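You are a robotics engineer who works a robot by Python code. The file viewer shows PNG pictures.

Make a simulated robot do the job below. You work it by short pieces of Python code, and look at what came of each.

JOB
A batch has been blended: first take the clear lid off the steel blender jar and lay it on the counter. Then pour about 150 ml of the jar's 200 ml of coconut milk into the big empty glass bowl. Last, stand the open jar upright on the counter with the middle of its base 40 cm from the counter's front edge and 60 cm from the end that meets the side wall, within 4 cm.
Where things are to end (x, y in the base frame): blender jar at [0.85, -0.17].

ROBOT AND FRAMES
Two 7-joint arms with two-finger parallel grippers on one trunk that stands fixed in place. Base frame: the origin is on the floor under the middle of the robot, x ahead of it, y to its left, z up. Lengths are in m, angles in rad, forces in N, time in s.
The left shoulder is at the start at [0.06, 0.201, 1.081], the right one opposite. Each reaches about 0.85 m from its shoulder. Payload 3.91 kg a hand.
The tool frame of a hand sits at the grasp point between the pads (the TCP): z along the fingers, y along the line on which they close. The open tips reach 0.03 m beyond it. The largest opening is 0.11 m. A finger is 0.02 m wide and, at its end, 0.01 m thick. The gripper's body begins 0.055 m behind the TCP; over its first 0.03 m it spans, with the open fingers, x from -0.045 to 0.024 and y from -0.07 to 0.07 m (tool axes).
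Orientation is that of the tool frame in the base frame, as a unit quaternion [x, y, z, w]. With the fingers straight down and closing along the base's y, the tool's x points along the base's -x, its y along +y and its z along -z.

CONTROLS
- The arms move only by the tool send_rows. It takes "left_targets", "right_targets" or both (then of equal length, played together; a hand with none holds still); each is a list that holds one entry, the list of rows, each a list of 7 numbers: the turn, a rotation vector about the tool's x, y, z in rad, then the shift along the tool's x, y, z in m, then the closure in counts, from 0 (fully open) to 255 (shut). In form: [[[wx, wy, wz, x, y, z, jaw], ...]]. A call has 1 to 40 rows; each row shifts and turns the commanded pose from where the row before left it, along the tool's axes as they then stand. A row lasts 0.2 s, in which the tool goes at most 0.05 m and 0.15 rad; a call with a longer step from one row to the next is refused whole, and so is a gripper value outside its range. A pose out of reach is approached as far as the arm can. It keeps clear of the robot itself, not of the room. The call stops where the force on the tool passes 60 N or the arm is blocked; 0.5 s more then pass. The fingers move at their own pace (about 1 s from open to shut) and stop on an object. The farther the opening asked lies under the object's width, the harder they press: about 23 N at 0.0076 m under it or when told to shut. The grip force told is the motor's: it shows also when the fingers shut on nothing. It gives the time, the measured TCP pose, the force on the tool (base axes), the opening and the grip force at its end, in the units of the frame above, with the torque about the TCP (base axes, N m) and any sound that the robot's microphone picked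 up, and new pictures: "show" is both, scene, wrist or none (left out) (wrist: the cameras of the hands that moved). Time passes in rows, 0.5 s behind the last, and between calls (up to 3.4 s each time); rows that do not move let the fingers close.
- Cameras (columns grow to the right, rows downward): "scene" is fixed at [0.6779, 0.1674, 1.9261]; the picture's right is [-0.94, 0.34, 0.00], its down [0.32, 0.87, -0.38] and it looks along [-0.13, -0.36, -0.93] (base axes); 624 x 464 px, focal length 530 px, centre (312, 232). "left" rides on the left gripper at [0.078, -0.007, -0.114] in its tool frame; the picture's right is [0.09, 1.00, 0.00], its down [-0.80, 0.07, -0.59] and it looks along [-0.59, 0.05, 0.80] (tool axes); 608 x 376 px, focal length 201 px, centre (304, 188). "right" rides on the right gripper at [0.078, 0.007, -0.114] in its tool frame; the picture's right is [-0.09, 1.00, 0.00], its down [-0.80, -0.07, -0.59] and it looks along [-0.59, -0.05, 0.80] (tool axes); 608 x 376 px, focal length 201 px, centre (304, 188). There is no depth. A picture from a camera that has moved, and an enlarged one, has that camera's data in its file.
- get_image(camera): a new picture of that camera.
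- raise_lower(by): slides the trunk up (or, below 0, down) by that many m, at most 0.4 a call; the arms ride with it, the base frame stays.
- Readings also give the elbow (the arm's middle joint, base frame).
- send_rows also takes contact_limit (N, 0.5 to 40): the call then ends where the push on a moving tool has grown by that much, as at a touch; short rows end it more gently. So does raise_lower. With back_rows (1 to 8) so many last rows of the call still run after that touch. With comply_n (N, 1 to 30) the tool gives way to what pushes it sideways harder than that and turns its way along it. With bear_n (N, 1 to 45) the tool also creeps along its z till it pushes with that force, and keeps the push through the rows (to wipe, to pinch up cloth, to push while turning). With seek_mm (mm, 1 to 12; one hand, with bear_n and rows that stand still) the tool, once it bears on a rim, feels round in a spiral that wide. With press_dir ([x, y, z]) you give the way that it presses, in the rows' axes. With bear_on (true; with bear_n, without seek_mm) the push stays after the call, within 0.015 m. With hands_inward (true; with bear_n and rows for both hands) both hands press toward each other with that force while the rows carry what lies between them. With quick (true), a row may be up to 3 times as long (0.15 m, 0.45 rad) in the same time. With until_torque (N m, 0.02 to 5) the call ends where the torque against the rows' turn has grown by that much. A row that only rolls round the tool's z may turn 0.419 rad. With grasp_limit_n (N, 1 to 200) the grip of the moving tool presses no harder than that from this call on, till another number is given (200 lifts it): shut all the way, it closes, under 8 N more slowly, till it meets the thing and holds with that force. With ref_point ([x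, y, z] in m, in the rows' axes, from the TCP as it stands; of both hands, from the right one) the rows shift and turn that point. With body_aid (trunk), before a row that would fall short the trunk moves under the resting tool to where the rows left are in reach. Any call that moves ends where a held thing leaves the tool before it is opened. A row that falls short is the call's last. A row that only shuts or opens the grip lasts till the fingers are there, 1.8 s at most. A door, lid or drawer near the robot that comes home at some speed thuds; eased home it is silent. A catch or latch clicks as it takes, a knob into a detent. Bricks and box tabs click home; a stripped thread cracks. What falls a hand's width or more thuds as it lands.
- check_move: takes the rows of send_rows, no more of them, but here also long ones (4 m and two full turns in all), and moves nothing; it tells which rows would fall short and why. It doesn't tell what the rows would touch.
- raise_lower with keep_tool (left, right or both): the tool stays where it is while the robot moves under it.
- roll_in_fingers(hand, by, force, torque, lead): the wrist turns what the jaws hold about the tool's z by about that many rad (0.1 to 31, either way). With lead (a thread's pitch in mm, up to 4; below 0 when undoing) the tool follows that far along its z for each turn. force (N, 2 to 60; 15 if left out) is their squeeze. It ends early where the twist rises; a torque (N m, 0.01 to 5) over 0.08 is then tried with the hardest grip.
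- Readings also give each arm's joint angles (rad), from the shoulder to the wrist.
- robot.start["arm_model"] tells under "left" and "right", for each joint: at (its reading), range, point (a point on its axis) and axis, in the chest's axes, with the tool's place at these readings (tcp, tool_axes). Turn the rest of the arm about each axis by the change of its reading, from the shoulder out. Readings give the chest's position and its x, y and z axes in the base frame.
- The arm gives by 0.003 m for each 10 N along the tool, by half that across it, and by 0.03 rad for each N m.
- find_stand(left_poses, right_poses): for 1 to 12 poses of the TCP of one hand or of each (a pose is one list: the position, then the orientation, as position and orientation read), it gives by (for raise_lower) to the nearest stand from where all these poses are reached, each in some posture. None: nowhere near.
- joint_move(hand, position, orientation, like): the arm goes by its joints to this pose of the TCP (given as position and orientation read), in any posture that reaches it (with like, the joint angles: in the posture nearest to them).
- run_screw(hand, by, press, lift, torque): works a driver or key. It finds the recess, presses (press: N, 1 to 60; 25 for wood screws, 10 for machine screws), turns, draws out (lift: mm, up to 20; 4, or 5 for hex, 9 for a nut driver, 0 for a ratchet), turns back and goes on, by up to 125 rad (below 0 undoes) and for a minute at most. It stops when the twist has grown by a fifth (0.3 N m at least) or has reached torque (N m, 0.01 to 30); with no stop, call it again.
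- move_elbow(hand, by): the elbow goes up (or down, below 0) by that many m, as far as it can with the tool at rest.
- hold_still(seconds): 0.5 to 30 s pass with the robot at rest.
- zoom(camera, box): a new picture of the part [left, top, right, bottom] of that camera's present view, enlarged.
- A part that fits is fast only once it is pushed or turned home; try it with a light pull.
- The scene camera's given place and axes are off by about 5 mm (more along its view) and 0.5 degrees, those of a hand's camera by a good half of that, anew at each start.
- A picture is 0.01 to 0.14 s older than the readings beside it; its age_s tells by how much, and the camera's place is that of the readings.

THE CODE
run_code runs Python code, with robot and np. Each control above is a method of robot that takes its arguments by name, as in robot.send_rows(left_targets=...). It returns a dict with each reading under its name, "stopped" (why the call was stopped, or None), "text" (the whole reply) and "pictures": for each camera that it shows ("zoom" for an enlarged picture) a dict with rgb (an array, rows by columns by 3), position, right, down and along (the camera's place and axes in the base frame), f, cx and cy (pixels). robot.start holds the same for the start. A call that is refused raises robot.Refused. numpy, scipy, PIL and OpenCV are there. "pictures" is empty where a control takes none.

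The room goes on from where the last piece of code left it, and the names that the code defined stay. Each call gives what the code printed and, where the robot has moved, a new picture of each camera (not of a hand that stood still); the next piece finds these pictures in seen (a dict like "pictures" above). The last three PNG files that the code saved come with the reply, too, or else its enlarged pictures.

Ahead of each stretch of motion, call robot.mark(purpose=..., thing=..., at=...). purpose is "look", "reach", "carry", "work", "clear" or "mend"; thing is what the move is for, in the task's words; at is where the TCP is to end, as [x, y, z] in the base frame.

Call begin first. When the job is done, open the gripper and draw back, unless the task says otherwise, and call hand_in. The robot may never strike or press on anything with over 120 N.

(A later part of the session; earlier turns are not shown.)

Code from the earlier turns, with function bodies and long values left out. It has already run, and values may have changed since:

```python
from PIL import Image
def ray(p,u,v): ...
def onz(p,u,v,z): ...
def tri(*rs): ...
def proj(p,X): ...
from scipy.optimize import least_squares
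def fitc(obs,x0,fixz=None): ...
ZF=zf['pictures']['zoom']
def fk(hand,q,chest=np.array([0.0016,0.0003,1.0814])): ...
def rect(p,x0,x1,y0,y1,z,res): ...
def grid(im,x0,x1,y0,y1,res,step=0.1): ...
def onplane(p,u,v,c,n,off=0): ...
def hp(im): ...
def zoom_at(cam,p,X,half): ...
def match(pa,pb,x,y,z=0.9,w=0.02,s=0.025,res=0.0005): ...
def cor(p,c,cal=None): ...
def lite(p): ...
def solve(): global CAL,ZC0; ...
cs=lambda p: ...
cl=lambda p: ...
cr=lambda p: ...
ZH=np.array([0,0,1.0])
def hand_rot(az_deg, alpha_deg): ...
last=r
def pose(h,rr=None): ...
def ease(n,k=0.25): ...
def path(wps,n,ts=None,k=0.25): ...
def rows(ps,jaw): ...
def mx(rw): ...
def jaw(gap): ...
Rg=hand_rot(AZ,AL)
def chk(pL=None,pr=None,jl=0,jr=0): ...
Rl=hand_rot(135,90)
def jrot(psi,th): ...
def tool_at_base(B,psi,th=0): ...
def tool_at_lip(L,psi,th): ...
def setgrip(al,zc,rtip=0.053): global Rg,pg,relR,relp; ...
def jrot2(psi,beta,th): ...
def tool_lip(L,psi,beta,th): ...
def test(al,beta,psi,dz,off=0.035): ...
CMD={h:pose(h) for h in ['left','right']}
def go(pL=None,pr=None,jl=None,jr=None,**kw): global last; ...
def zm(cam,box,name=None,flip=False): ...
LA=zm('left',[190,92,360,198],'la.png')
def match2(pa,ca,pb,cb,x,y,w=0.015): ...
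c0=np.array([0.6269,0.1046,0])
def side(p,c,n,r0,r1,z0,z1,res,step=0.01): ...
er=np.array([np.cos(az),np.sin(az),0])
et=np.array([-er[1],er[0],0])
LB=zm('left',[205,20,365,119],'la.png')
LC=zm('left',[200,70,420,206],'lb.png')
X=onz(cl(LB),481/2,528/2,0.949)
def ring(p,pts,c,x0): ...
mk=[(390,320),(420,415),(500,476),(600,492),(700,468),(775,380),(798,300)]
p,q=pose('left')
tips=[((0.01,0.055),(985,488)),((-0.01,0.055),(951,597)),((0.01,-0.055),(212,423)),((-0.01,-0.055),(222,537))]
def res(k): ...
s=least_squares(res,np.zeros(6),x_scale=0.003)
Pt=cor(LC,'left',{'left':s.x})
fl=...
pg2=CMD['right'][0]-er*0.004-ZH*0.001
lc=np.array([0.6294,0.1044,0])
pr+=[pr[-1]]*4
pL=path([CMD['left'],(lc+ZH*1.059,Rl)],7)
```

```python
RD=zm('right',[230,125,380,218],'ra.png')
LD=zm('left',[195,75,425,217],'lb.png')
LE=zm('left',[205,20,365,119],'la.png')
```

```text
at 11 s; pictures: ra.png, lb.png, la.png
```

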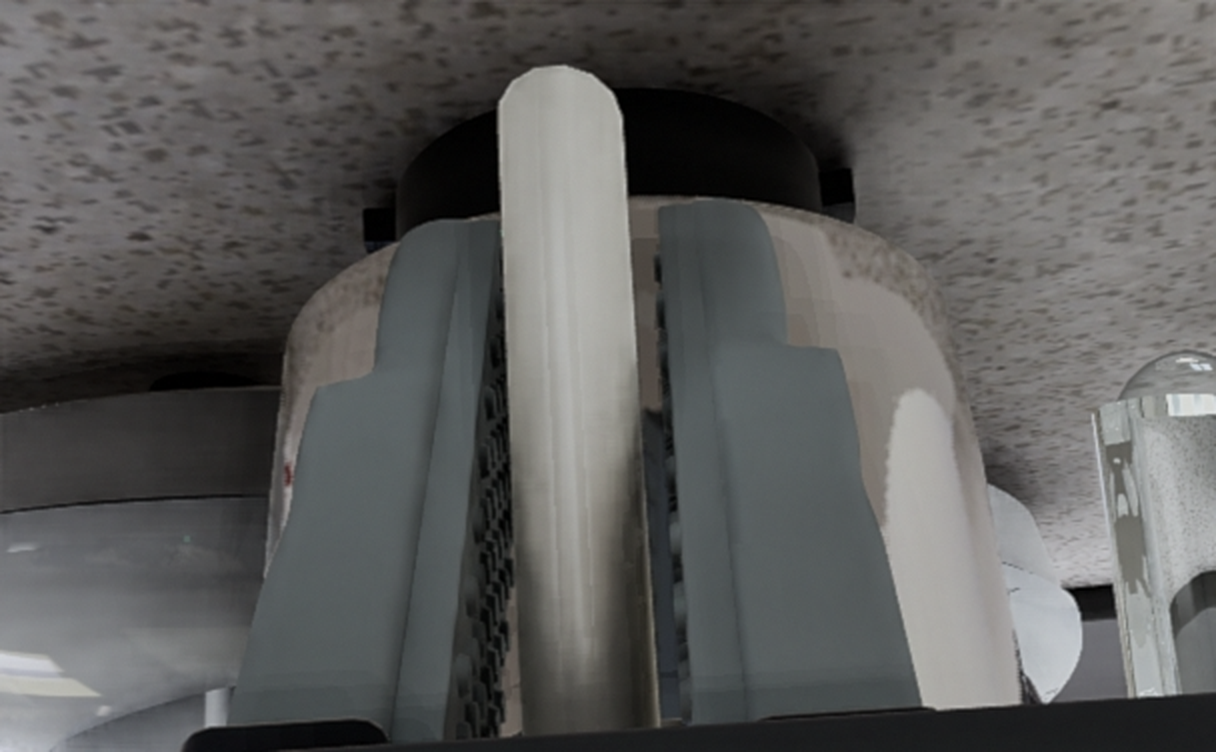

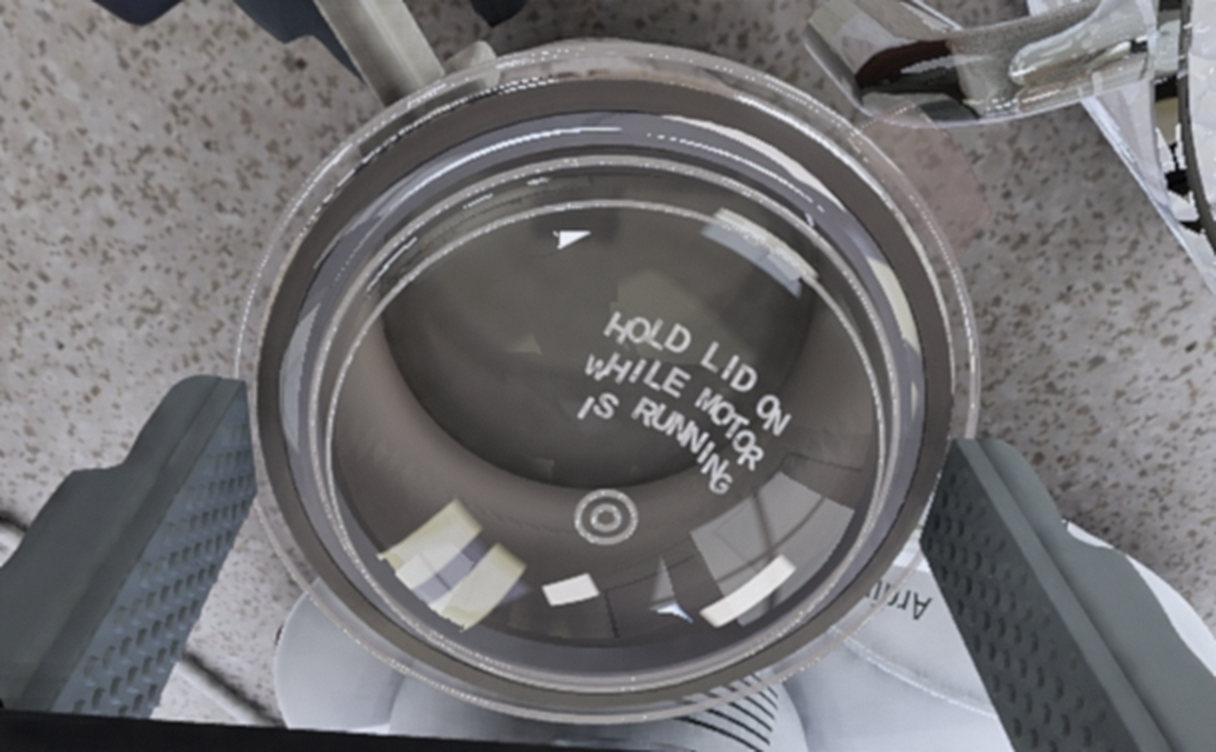

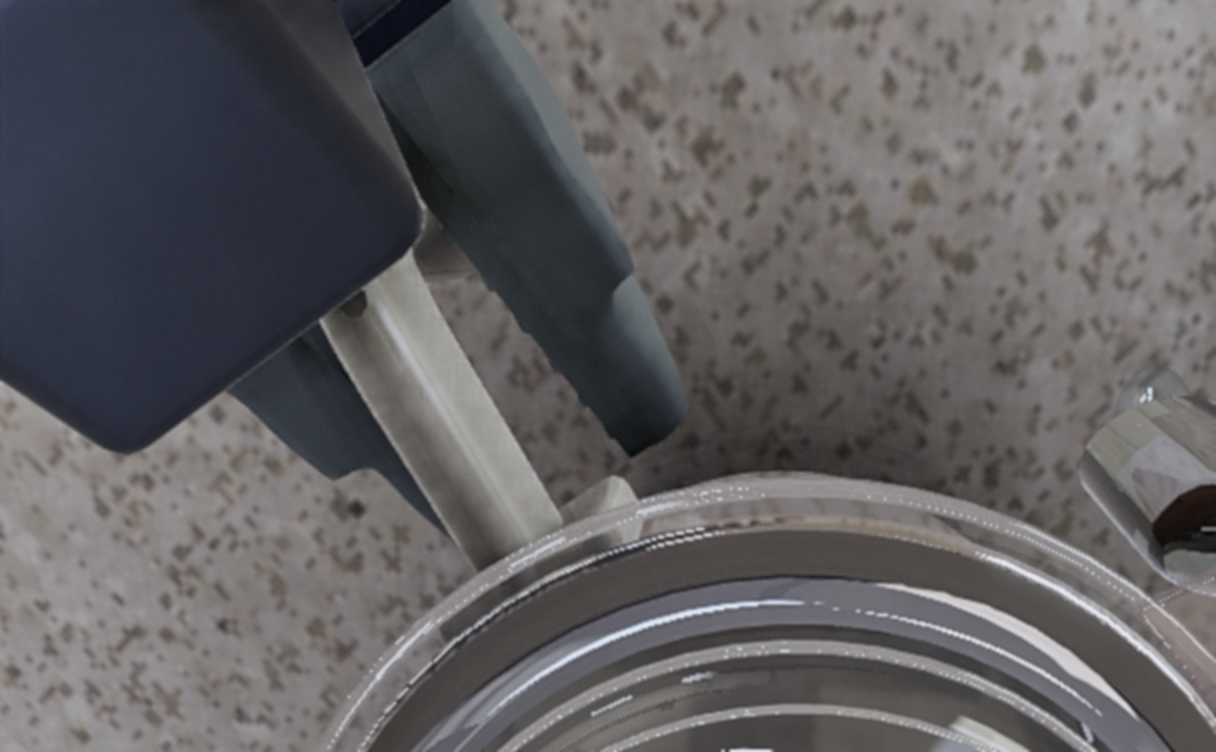

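```python
tgt=CMD['left'][0]+np.array([0.0008,0.0,-0.014])
pL=path([CMD['left'],(tgt,Rl)],7,k=0.01)
robot.mark(purpose='reach',thing='clear lid',at=[0.629,0.106,1.052])
go(pL,None,jaw(0.105),contact_limit=2.5);
LF=zm('left',[195,75,425,217],'lb.png')
```

```text
left err [-0.0024  0.0022  0.0116] [-0.002 -0.004  0.004]
time: 12.9
left_position: [0.6278, 0.1066, 1.0566]
left_orientation: [0.381, 0.925, 0.0, 0.002]
left_force: [0.4, -0.1, 0.1]
left_ft_torque: [-0.01, 0.01, -0.01]
left_finger_gap: 0.1051
left_finger_force: 0.2
left_joint angles: [-0.316, 0.965, -0.136, 0.785, -0.232, 1.477, -0.518]
left_elbow: [0.3222, 0.1893, 1.294]
right_position: [0.5507, 0.1182, 0.9662]
right_orientation: [0.083, 0.942, -0.028, 0.325]
right_force: [-0.8, -1.2, -0.8]
right_ft_torque: [-0.16, -0.15, 0.0]
right_finger_gap: 0.0136
right_finger_force: 23.4
right_joint angles: [-1.112, 1.161, -0.613, 1.386, -0.422, 0.579, 1.276]
right_elbow: [0.1962, 0.0149, 1.3035]
left joints allow a turn about the tool's z of: [2.618, -2.094]
trunk travel left (down, up): [-0.525, 0.065]
chest position: [0.0038, 0.0008, 1.0814]
chest axes: [[1.0, -0.0001, -0.0024], [0.0001, 1.0, -0.0008], [0.0024, 0.0008, 1.0]]
stopped in row 5 (left hand): the force on the tool changed by as much as was asked; the commanded pose now lies on the row's line, as far along as the tool got
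at 13 s; pictures: scene, left, lb.png
```

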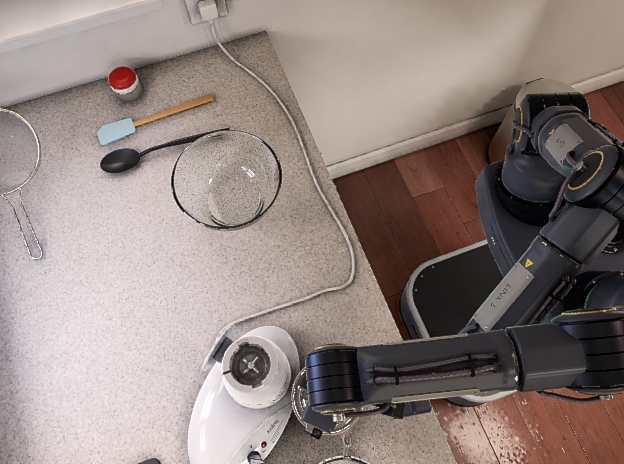

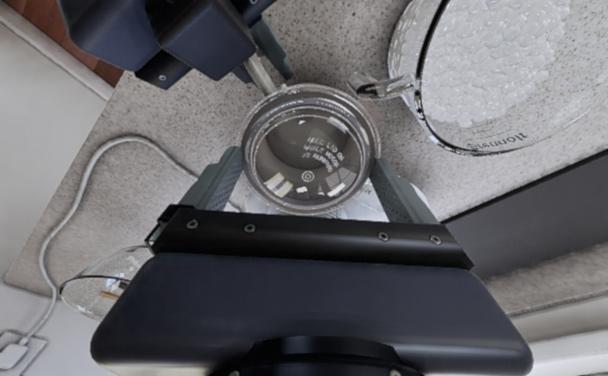

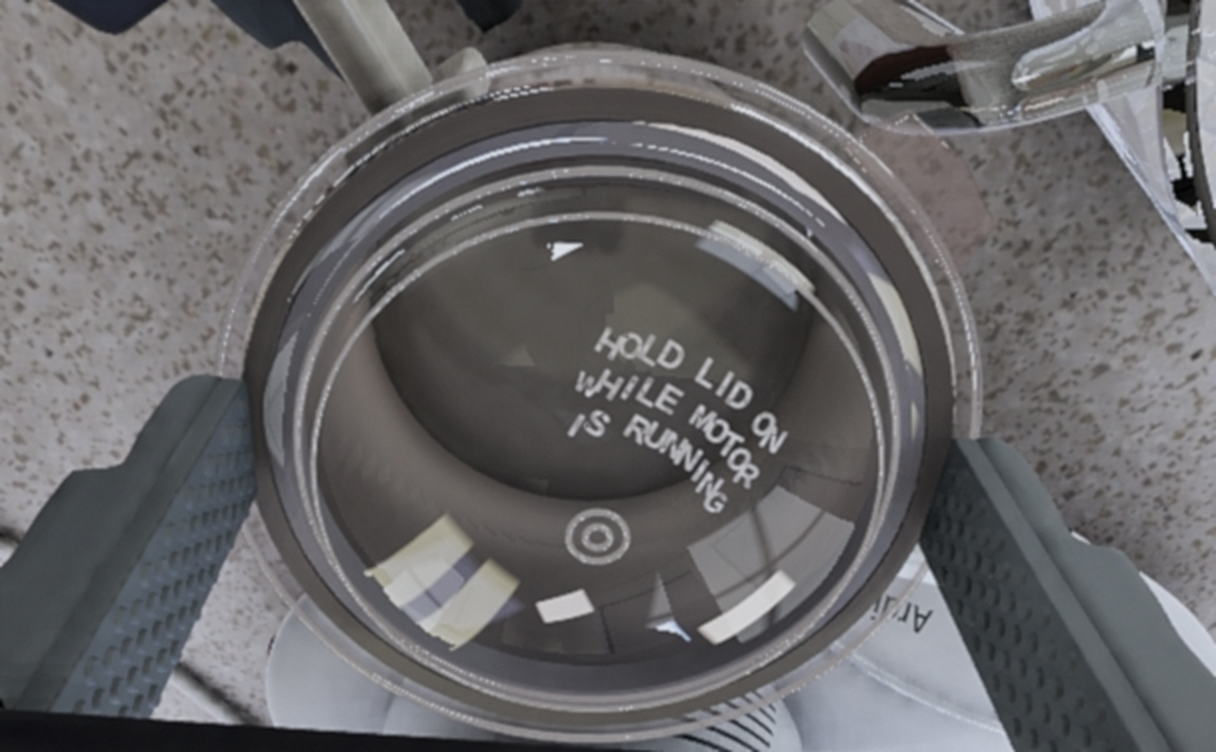

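```python
KT=s.x.copy()
fl2=[(u/2,v/2) for u,v in [(220,375),(255,243),(380,110),(600,52),(800,105),(930,238),(983,400),(930,580),(780,705),(590,743),(420,705),(280,570)]]
Pt2=cor(LF,'left',{'left':KT});PtD=cor(LD,'left',{'left':KT})
for zz in (1.018,1.02,1.022,1.024): print(fitc([(Pt2,fl2)],[0.62,0.1,1.02,0.06],fixz=zz)[0],onz(Pt2,597/2,537/2,zz+0.022).round(4))
print(tri(ray(Pt2,597/2,537/2),ray(Pt,300.5,245.5)),tri(ray(PtD,606/2,516/2),ray(Pt,300.5,245.5)))
print(onz(PtD,606/2,516/2,1.042),onz(Pt2,597/2,537/2,1.042))
RE=zm('right',[230,125,380,218],'ra.png')
```

```text
[0.6345 0.1024 1.018  0.0604] [0.6325 0.1028 1.04  ]
[0.6336 0.1031 1.02   0.0596] [0.6314 0.1036 1.042 ]
[0.6327 0.1038 1.022  0.0588] [0.6304 0.1044 1.044 ]
[0.6318 0.1045 1.024  0.058 ] [0.6293 0.1052 1.046 ]
(array([0.62094635, 0.11079332, 1.06123028]), [np.float64(0.0006819981057625903), np.float64(0.000681998105762493)]) (array([0.62659286, 0.10555958, 1.04661528]), [np.float64(0.00015381841262721138), np.float64(0.00015381841262721935)])
[0.62882485 0.10370459 1.042     ] [0.63141464 0.10357173 1.042     ]
at 13 s; pictures: ra.png
```

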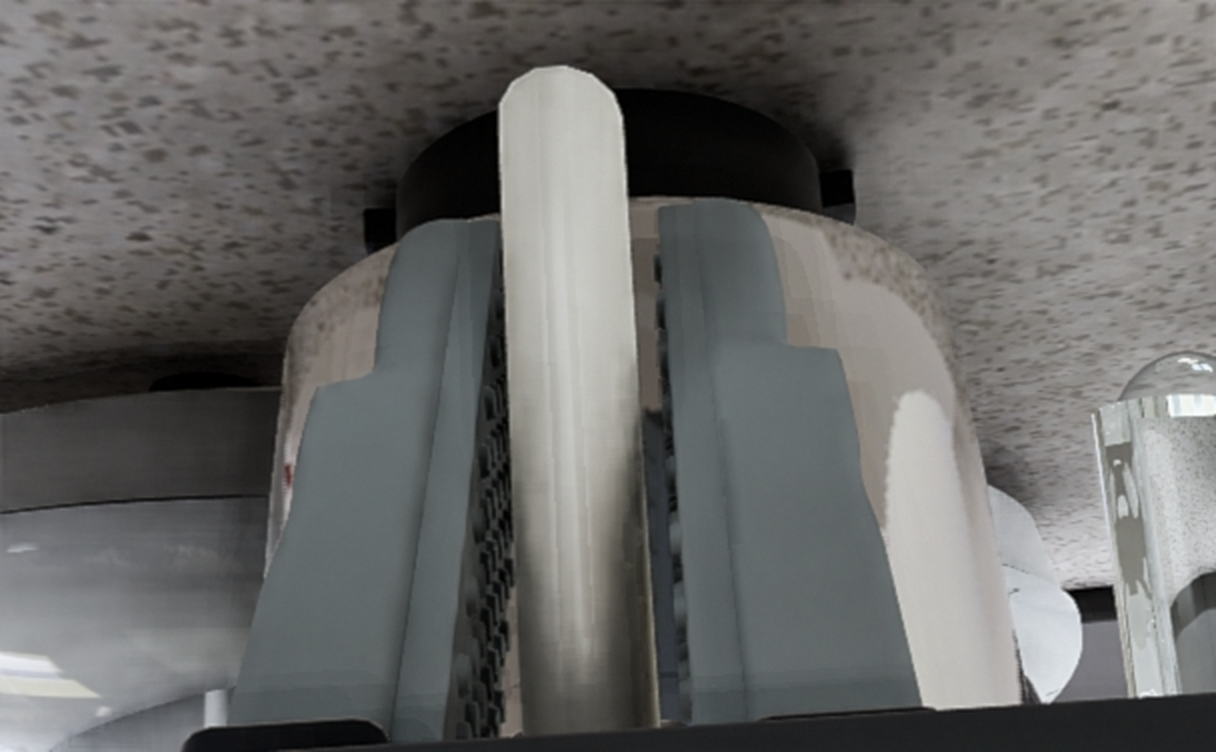

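```python
p0=pose('left')[0];CMD['left']=(p0,Rl)
pL=path([CMD['left'],(p0+np.array([0.002,-0.002,-0.008]),Rl)],6,k=0.01)
robot.mark(purpose='reach',thing='clear lid',at=[0.63,0.105,1.052])
go(pL,None,jaw(0.105),contact_limit=4);
LG=zm('left',[195,75,425,217],'lb.png')
```

```text
left err [-0.0017  0.001   0.0081] [-0.001 -0.002  0.004]
time: 14.2
left_position: [0.6281, 0.1056, 1.0567]
left_orientation: [0.381, 0.925, 0.0, 0.001]
left_force: [-0.7, 0.1, 0.9]
left_ft_torque: [0.01, 0.02, 0.01]
left_finger_gap: 0.1051
left_finger_force: 0.0
left_joint angles: [-0.316, 0.969, -0.134, 0.782, -0.232, 1.478, -0.518]
left_elbow: [0.323, 0.1867, 1.2906]
right_position: [0.5507, 0.1182, 0.9661]
right_orientation: [0.082, 0.942, -0.028, 0.325]
right_force: [1.3, -0.2, 0.2]
right_ft_torque: [0.1, 0.02, -0.02]
right_finger_gap: 0.0136
right_finger_force: 22.7
right_joint angles: [-1.112, 1.161, -0.613, 1.386, -0.422, 0.579, 1.276]
right_elbow: [0.1962, 0.0149, 1.3035]
left joints allow a turn about the tool's z of: [2.618, -1.92]
trunk travel left (down, up): [-0.525, 0.065]
chest position: [0.0038, 0.0007, 1.0814]
chest axes: [[1.0, -0.0001, -0.0025], [0.0001, 1.0, -0.0008], [0.0025, 0.0008, 1.0]]
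stopped in row 4 (left hand): the force on the tool changed by as much as was asked; the commanded pose now lies on the row's line, as far along as the tool got
at 14 s; pictures: scene, lb.png
```

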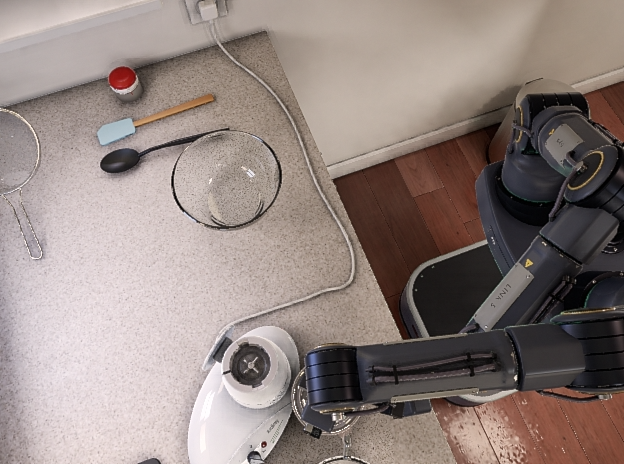

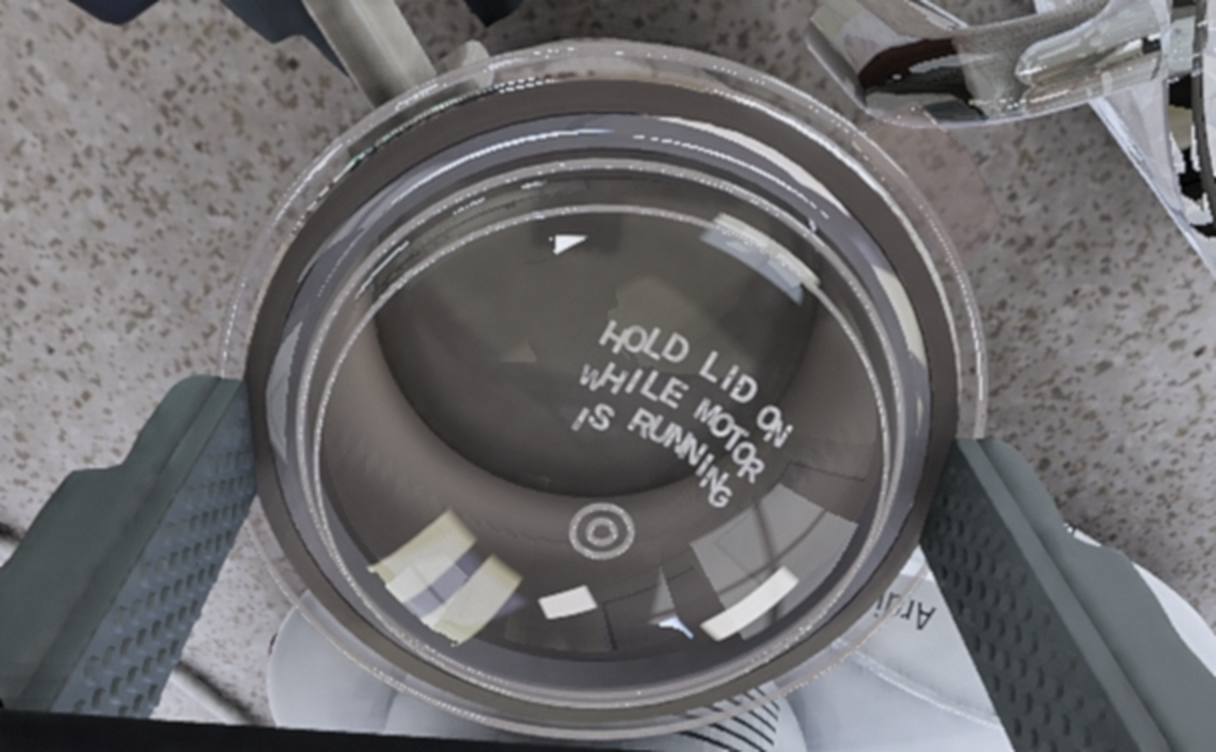

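```python
p0=pose('left')[0];CMD['left']=(p0,Rl)
pL=[CMD['left']]+[(p0-ZH*0.001,Rl)]*4
robot.mark(purpose='reach',thing='clear lid',at=(p0-ZH*0.001).tolist())
go(pL,None,[jaw(0.098),255,255,255]);
LG=zm('left',[195,75,425,217],'lb.png')
```

```text
left err [0.     0.0005 0.0009] [-0.001 -0.002  0.004]
time: 15.4
left_position: [0.6281, 0.1061, 1.0566]
left_orientation: [0.381, 0.925, 0.0, 0.001]
left_force: [0.1, 0.4, 4.9]
left_mean force: [0.17, -0.08, 4.2]
left_ft_torque: [0.01, -0.01, 0.03]
left_finger_gap: 0.089
left_finger_force: 22.6
left_joint angles: [-0.314, 0.969, -0.134, 0.78, -0.23, 1.478, -0.518]
left_elbow: [0.326, 0.1881, 1.2893]
right_position: [0.5505, 0.1182, 0.9661]
right_orientation: [0.083, 0.942, -0.028, 0.325]
right_force: [1.3, -0.3, -0.5]
right_mean force: [1.13, -0.27, 0.15]
right_ft_torque: [-0.14, 0.12, -0.03]
right_finger_gap: 0.0136
right_finger_force: 23.1
right_joint angles: [-1.11, 1.161, -0.613, 1.384, -0.422, 0.579, 1.276]
right_elbow: [0.1997, 0.015, 1.3033]
left joints allow a turn about the tool's z of: [2.618, -1.92]
trunk travel left (down, up): [-0.525, 0.065]
chest position: [0.0035, 0.0007, 1.0815]
chest axes: [[1.0, 0.0, -0.0023], [0.0, 1.0, -0.0007], [0.0023, 0.0007, 1.0]]
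at 15 s; pictures: scene, left, lb.png
```

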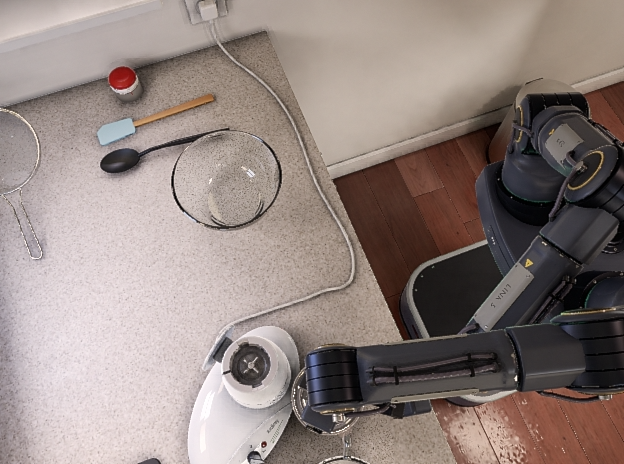

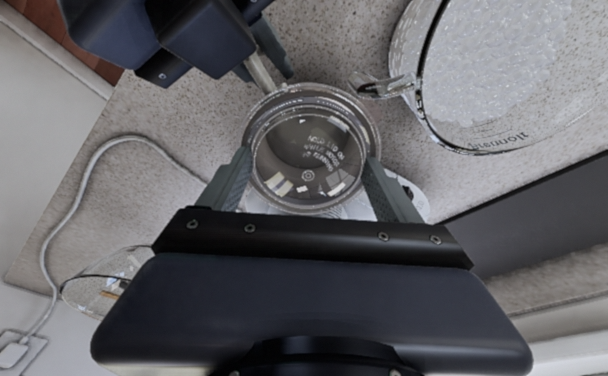

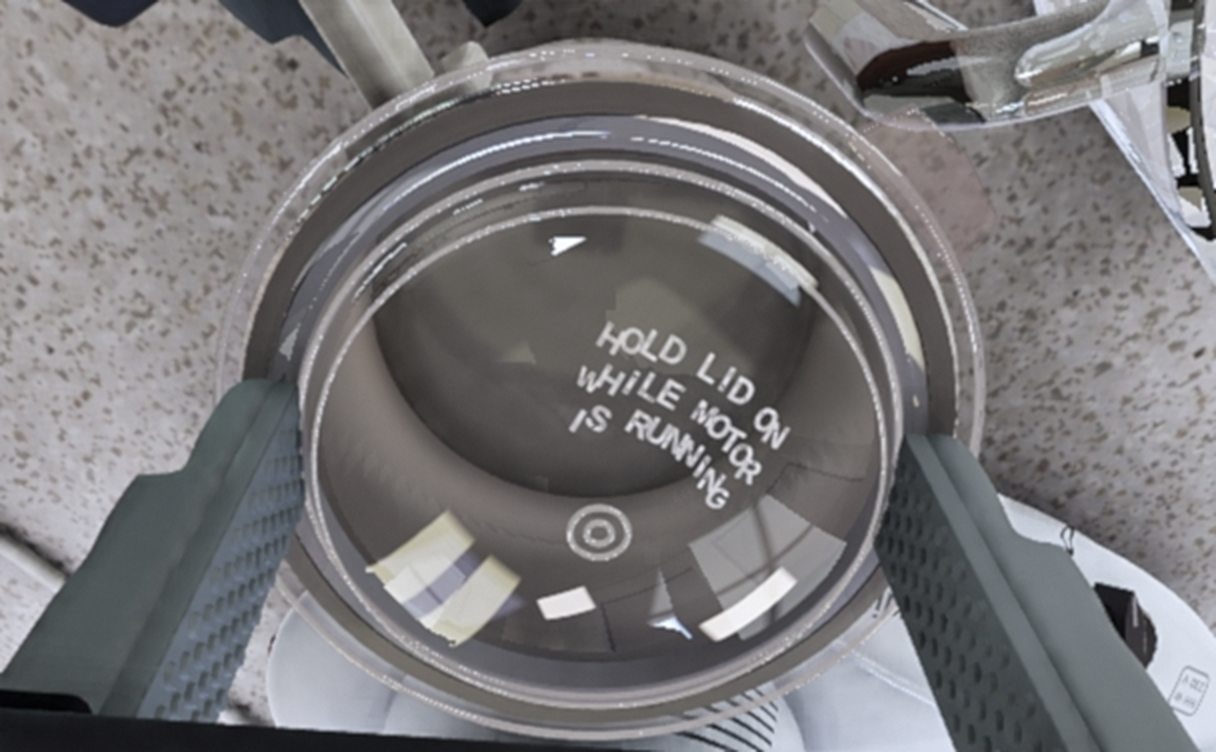

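```python
p0=CMD['left'][0]
pL=path([CMD['left'],(p0+ZH*0.012,Rl)],8,k=0.01)
robot.mark(purpose='work',thing='clear lid',at=(p0+ZH*0.012).tolist())
go(pL,None,255);
LH=zm('left',[195,75,425,217],'lb.png')
RF=zm('right',[230,125,380,218],'ra.png')
```

```text
left err [-0.0009  0.0019 -0.001 ] [-0.001 -0.002  0.004]
time: 17.6
left_position: [0.6272, 0.1075, 1.0667]
left_orientation: [0.381, 0.925, 0.0, 0.001]
left_force: [-0.4, -0.5, 0.3]
left_ft_torque: [0.02, 0.0, 0.0]
left_finger_gap: 0.0898
left_finger_force: 0.1
left_joint angles: [-0.319, 0.965, -0.134, 0.756, -0.232, 1.51, -0.52]
left_elbow: [0.3216, 0.1841, 1.2916]
right_position: [0.5504, 0.1185, 0.9662]
right_orientation: [0.082, 0.942, -0.028, 0.325]
right_force: [-1.7, -0.6, 0.8]
right_ft_torque: [0.15, -0.07, -0.01]
right_finger_gap: 0.0136
right_finger_force: 22.6
right_joint angles: [-1.112, 1.161, -0.613, 1.386, -0.422, 0.578, 1.276]
right_elbow: [0.196, 0.015, 1.3037]
left joints allow a turn about the tool's z of: [2.618, -2.094]
trunk travel left (down, up): [-0.525, 0.065]
chest position: [0.0037, 0.0008, 1.0815]
chest axes: [[1.0, 0.0, -0.0025], [0.0, 1.0, -0.0008], [0.0025, 0.0008, 1.0]]
heard: pop
at 18 s; pictures: scene, left, lb.png, ra.png
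```

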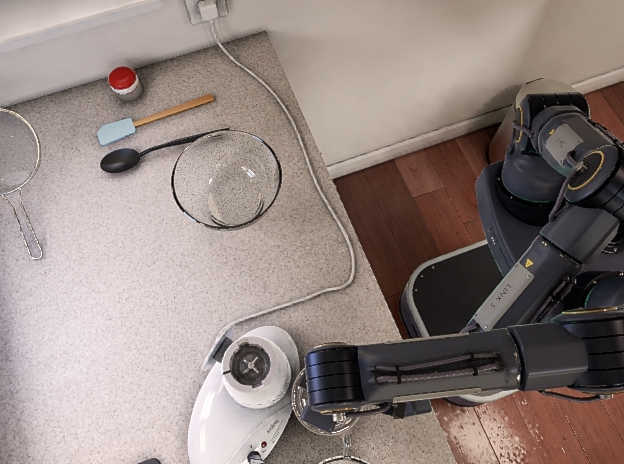

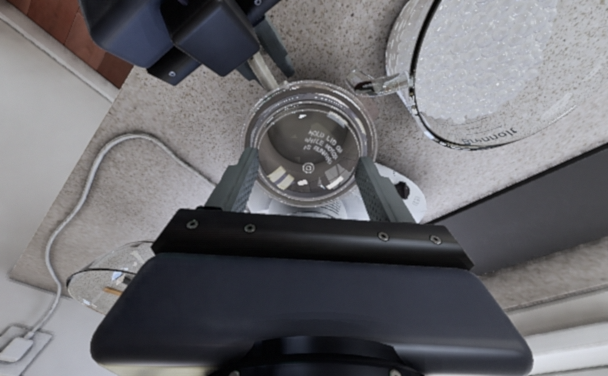

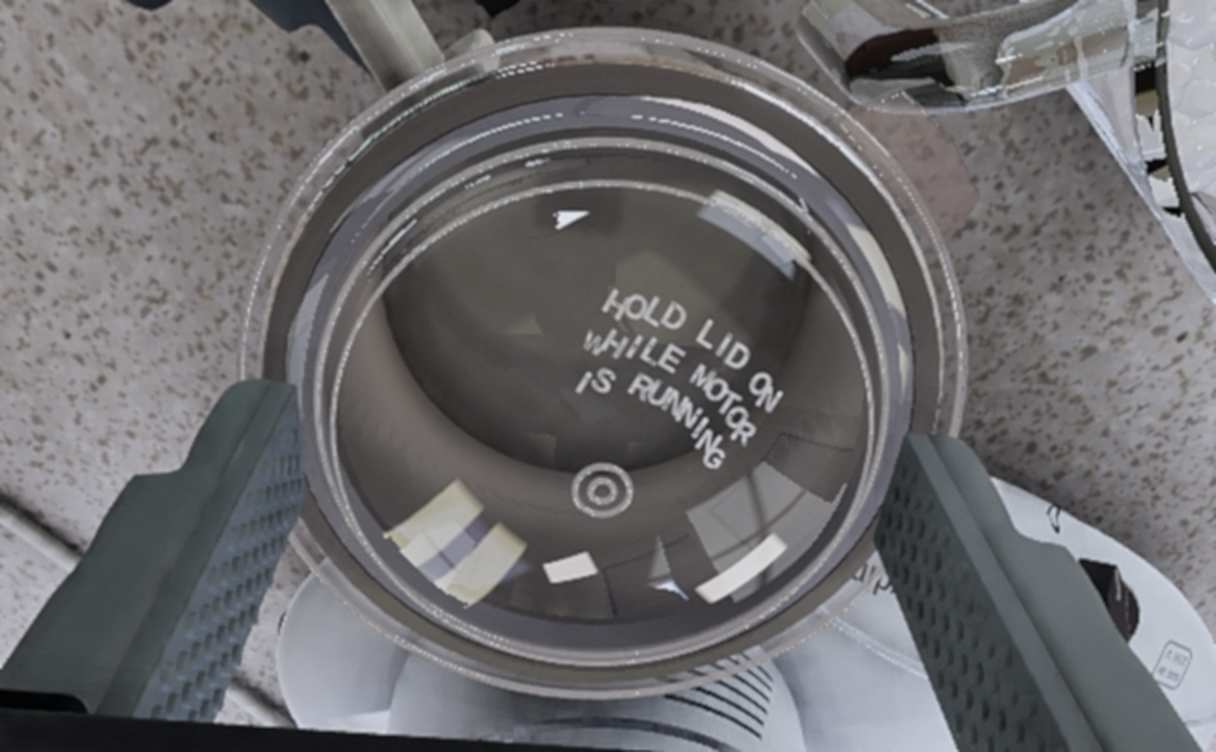

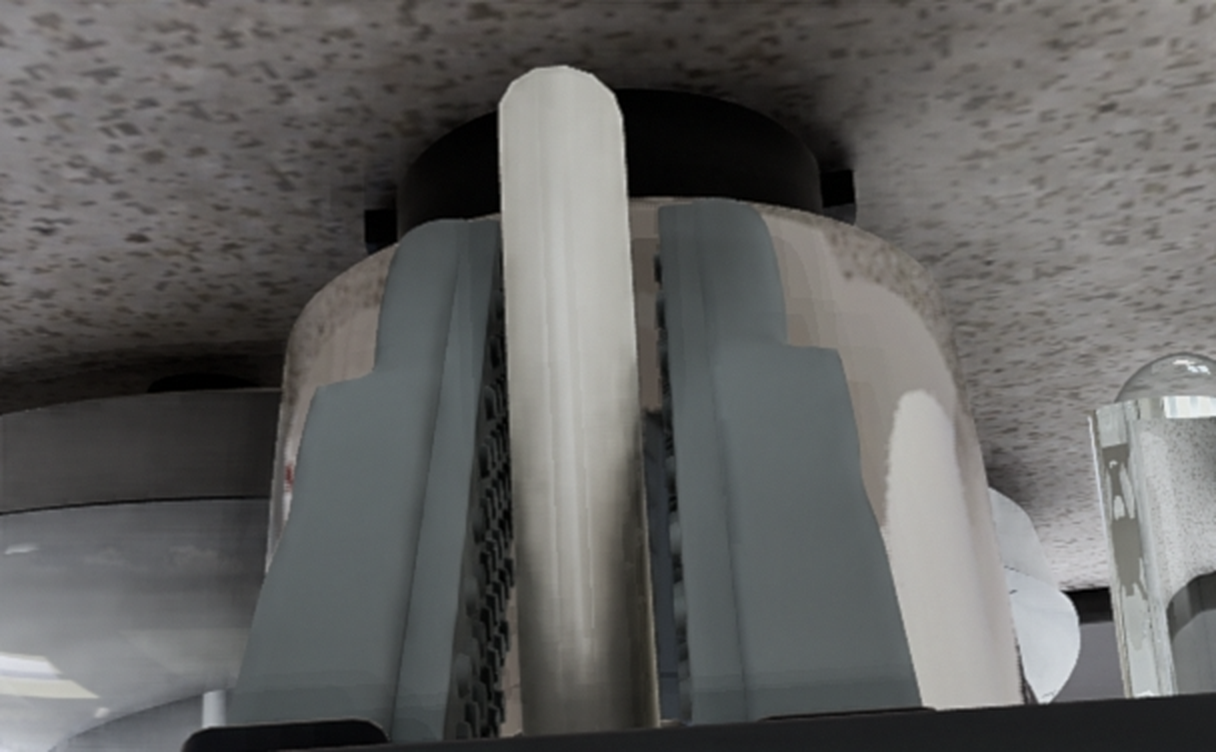

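```python
print(last['stopped'])
LI=zm('left',[195,75,425,217])
for P in (LD,LF,LG,LH,LI): print(np.round(P['position'],4),P['age_s'])
def top(P,z=1.022): return rect(cor(P,'left',{'left':KT}),0.53,0.71,0.015,0.195,z,0.0003)
Image.fromarray(np.vstack([np.hstack([top(LD),top(LG)]),np.hstack([top(LH),top(LI)])])).save('cmp.png')
```

```text
None
[0.5652 0.1551 1.174 ] 0.108
[0.5682 0.1564 1.1692] 0.089
[0.5663 0.1565 1.1694] 0.118
[0.5665 0.1568 1.1811] 0.108
[0.5663 0.1561 1.1858] 0.099
at 19 s; pictures: cmp.png
```

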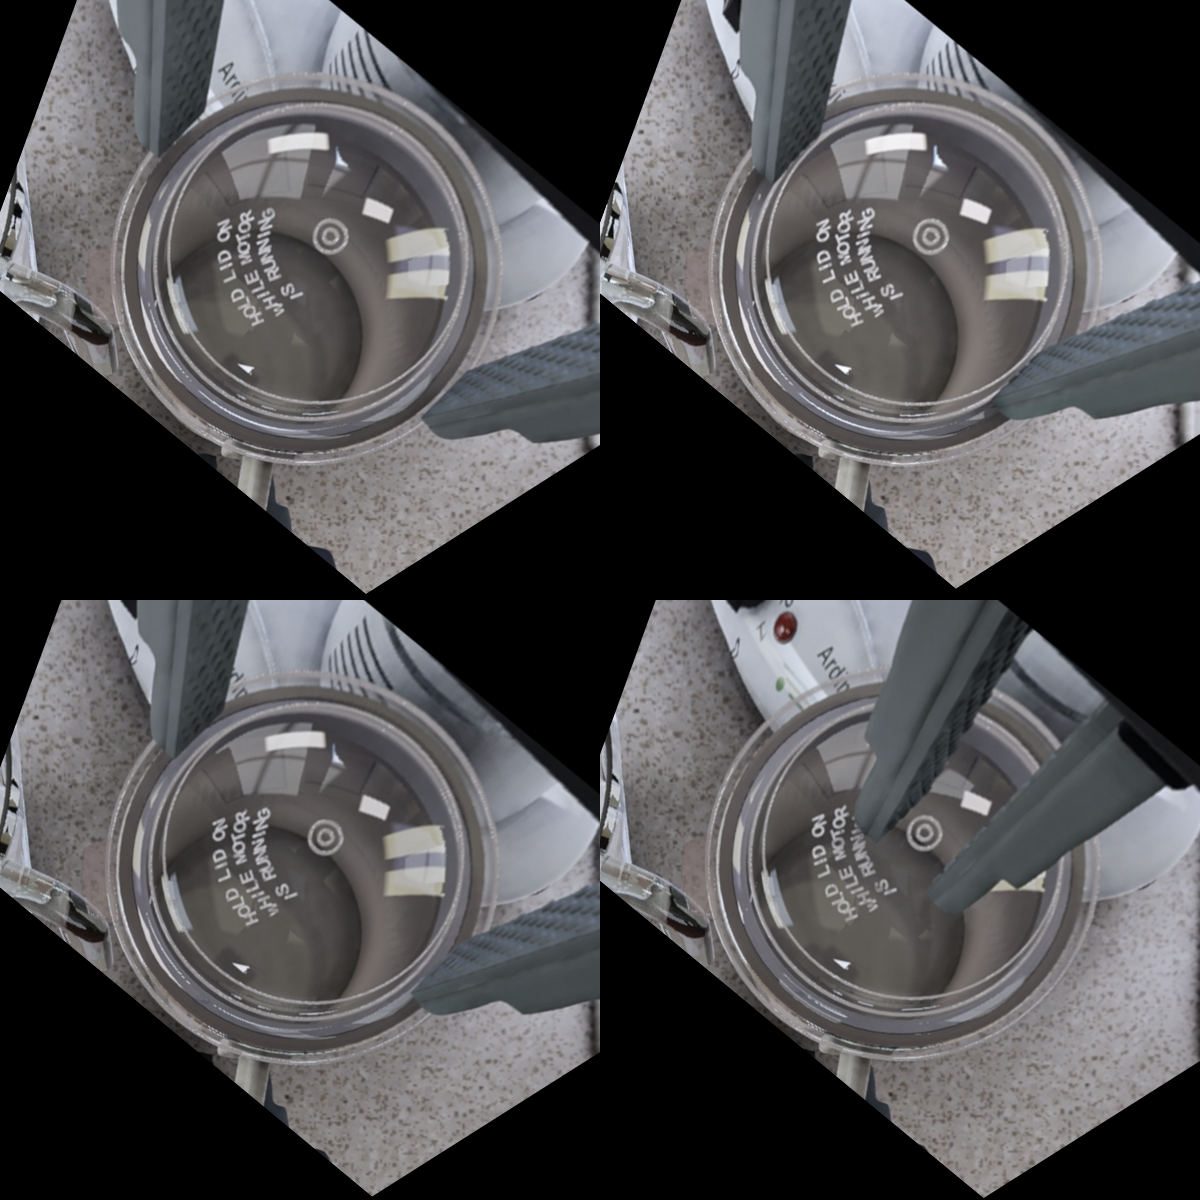

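```python
last=robot.hold_still(seconds=0.6);print(last['text'])
LJ=zm('left',[195,75,425,217],'lb.png')
SJ=zm('scene',[280,340,400,450],'la.png')
```

```text
time: 19.4
left_position: [0.6272, 0.1049, 1.0714]
left_orientation: [0.38, 0.925, -0.001, 0.002]
left_force: [-1.8, 0.1, 12.8]
left_mean force: [-1.43, -0.02, 12.08]
left_ft_torque: [0.09, 0.12, 0.04]
left_finger_gap: 0.0001
left_finger_force: 17.8
left_joint angles: [-0.321, 0.965, -0.133, 0.738, -0.23, 1.525, -0.522]
left_elbow: [0.3252, 0.1842, 1.292]
right_position: [0.5502, 0.1182, 0.9662]
right_orientation: [0.083, 0.942, -0.029, 0.325]
right_force: [1.4, -0.2, -0.6]
right_mean force: [0.41, 0.55, 0.08]
right_ft_torque: [0.11, -0.06, 0.13]
right_finger_gap: 0.0136
right_finger_force: 23.0
right_joint angles: [-1.11, 1.162, -0.613, 1.382, -0.422, 0.579, 1.274]
right_elbow: [0.1992, 0.0147, 1.305]
trunk travel left (down, up): [-0.525, 0.065]
chest position: [0.0007, 0.0004, 1.0807]
chest axes: [[1.0, 0.0, -0.0015], [0.0, 1.0, -0.0007], [0.0015, 0.0007, 1.0]]
at 19 s; pictures: scene, left, lb.png, la.png
```

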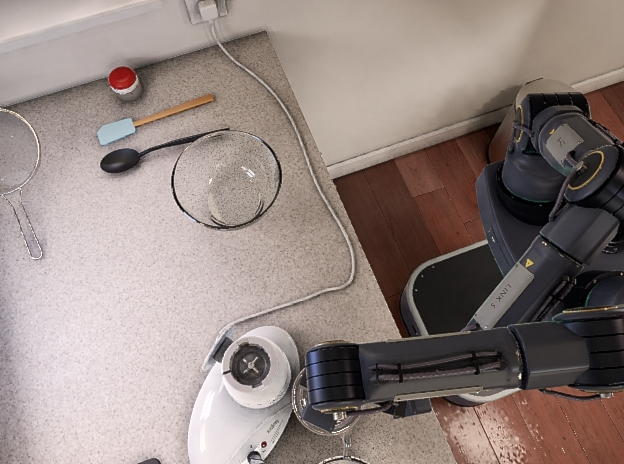

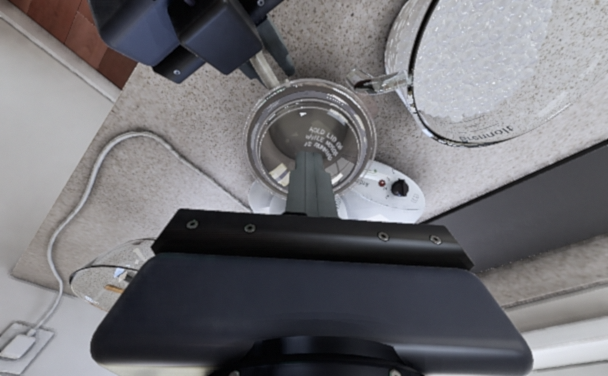

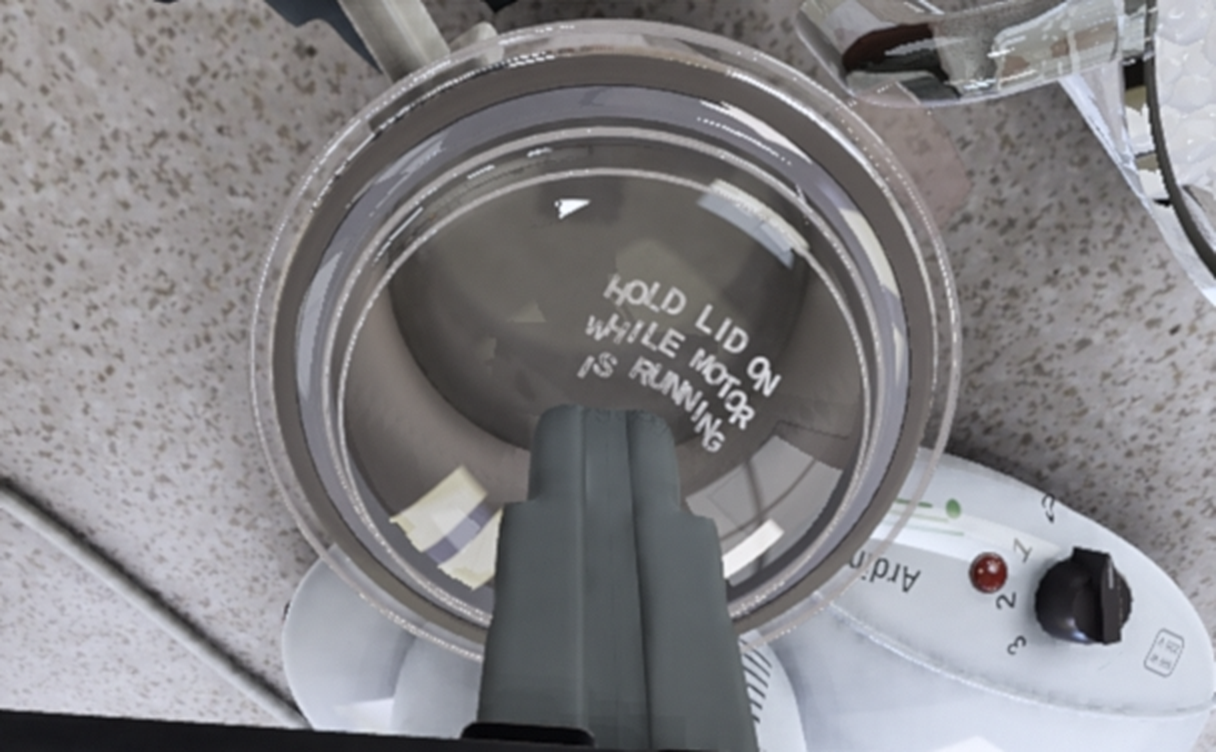

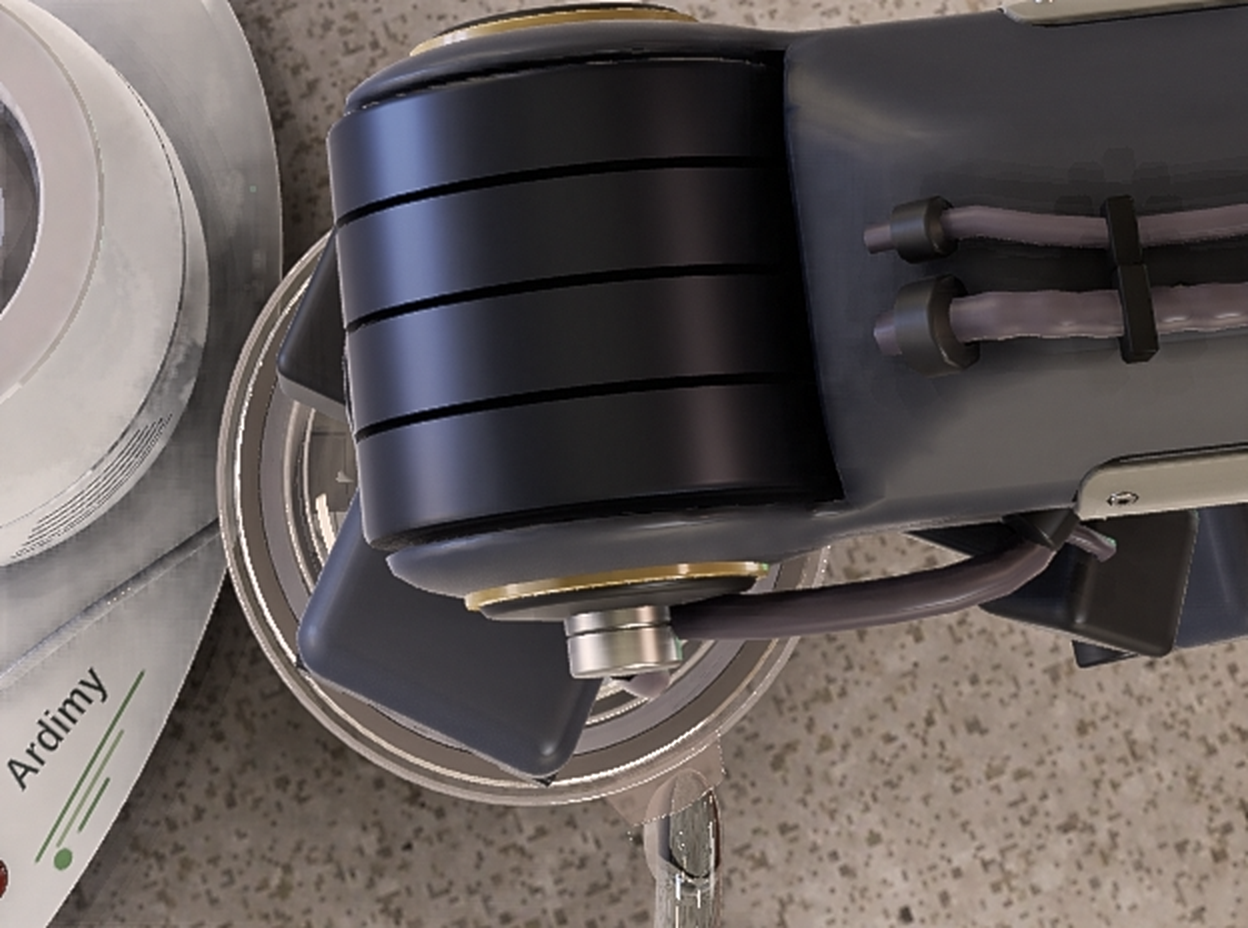

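```python
Ptj=cor(LJ,'left',{'left':KT})
fl3=[(u/2,v/2) for u,v in [(250,350),(285,205),(400,78),(600,19),(790,72),(915,200),(961,355),(915,530),(790,628),(440,645),(300,520)]]
cj=fitc([(Ptj,fl3)],[0.62,0.1,1.02,0.06],fixz=1.021)[0];print(cj)
p0=CMD['left'][0]
pL=[CMD['left'],(p0+ZH*0.005,Rl),(p0+ZH*0.005,Rl),(p0+ZH*0.004,Rl),(p0+ZH*0.002,Rl),(p0-ZH*0.002,Rl),(p0-ZH*0.007,Rl),(p0-ZH*0.011,Rl),(p0-ZH*0.014,Rl),(p0-ZH*0.015,Rl)]
pL=[(p+np.array([0.0005,0,0])*min(i,2),q) for i,(p,q) in enumerate(pL)]
robot.mark(purpose='mend',thing='clear lid',at=pL[-1][0].tolist())
go(pL,None,jaw(0.101));
LK=zm('left',[195,75,425,217],'lb.png')
```

```text
[0.6308 0.1033 1.021  0.0597]
left err [0.0003 0.0005 0.0033] [-0.001 -0.002  0.006]
time: 21.4
left_position: [0.6294, 0.1061, 1.056]
left_orientation: [0.38, 0.925, 0.0, 0.001]
left_force: [-0.5, -0.4, 10.3]
left_ft_torque: [-0.06, 0.1, 0.01]
left_finger_gap: 0.1009
left_finger_force: 0.1
left_joint angles: [-0.312, 0.974, -0.133, 0.773, -0.232, 1.482, -0.518]
left_elbow: [0.3253, 0.1876, 1.2888]
right_position: [0.5503, 0.1182, 0.9662]
right_orientation: [0.083, 0.941, -0.029, 0.325]
right_force: [0.4, 1.1, -0.1]
right_ft_torque: [-0.06, -0.08, -0.05]
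right_finger_gap: 0.0136
right_finger_force: 23.2
right_joint angles: [-1.112, 1.162, -0.614, 1.386, -0.422, 0.578, 1.278]
right_elbow: [0.1996, 0.0153, 1.3043]
left joints allow a turn about the tool's z of: [2.618, -1.92]
trunk travel left (down, up): [-0.525, 0.065]
chest position: [0.0012, 0.0005, 1.0809]
chest axes: [[1.0, 0.0, -0.0019], [0.0, 1.0, -0.0007], [0.0019, 0.0007, 1.0]]
at 21 s; pictures: scene, left, lb.png
```

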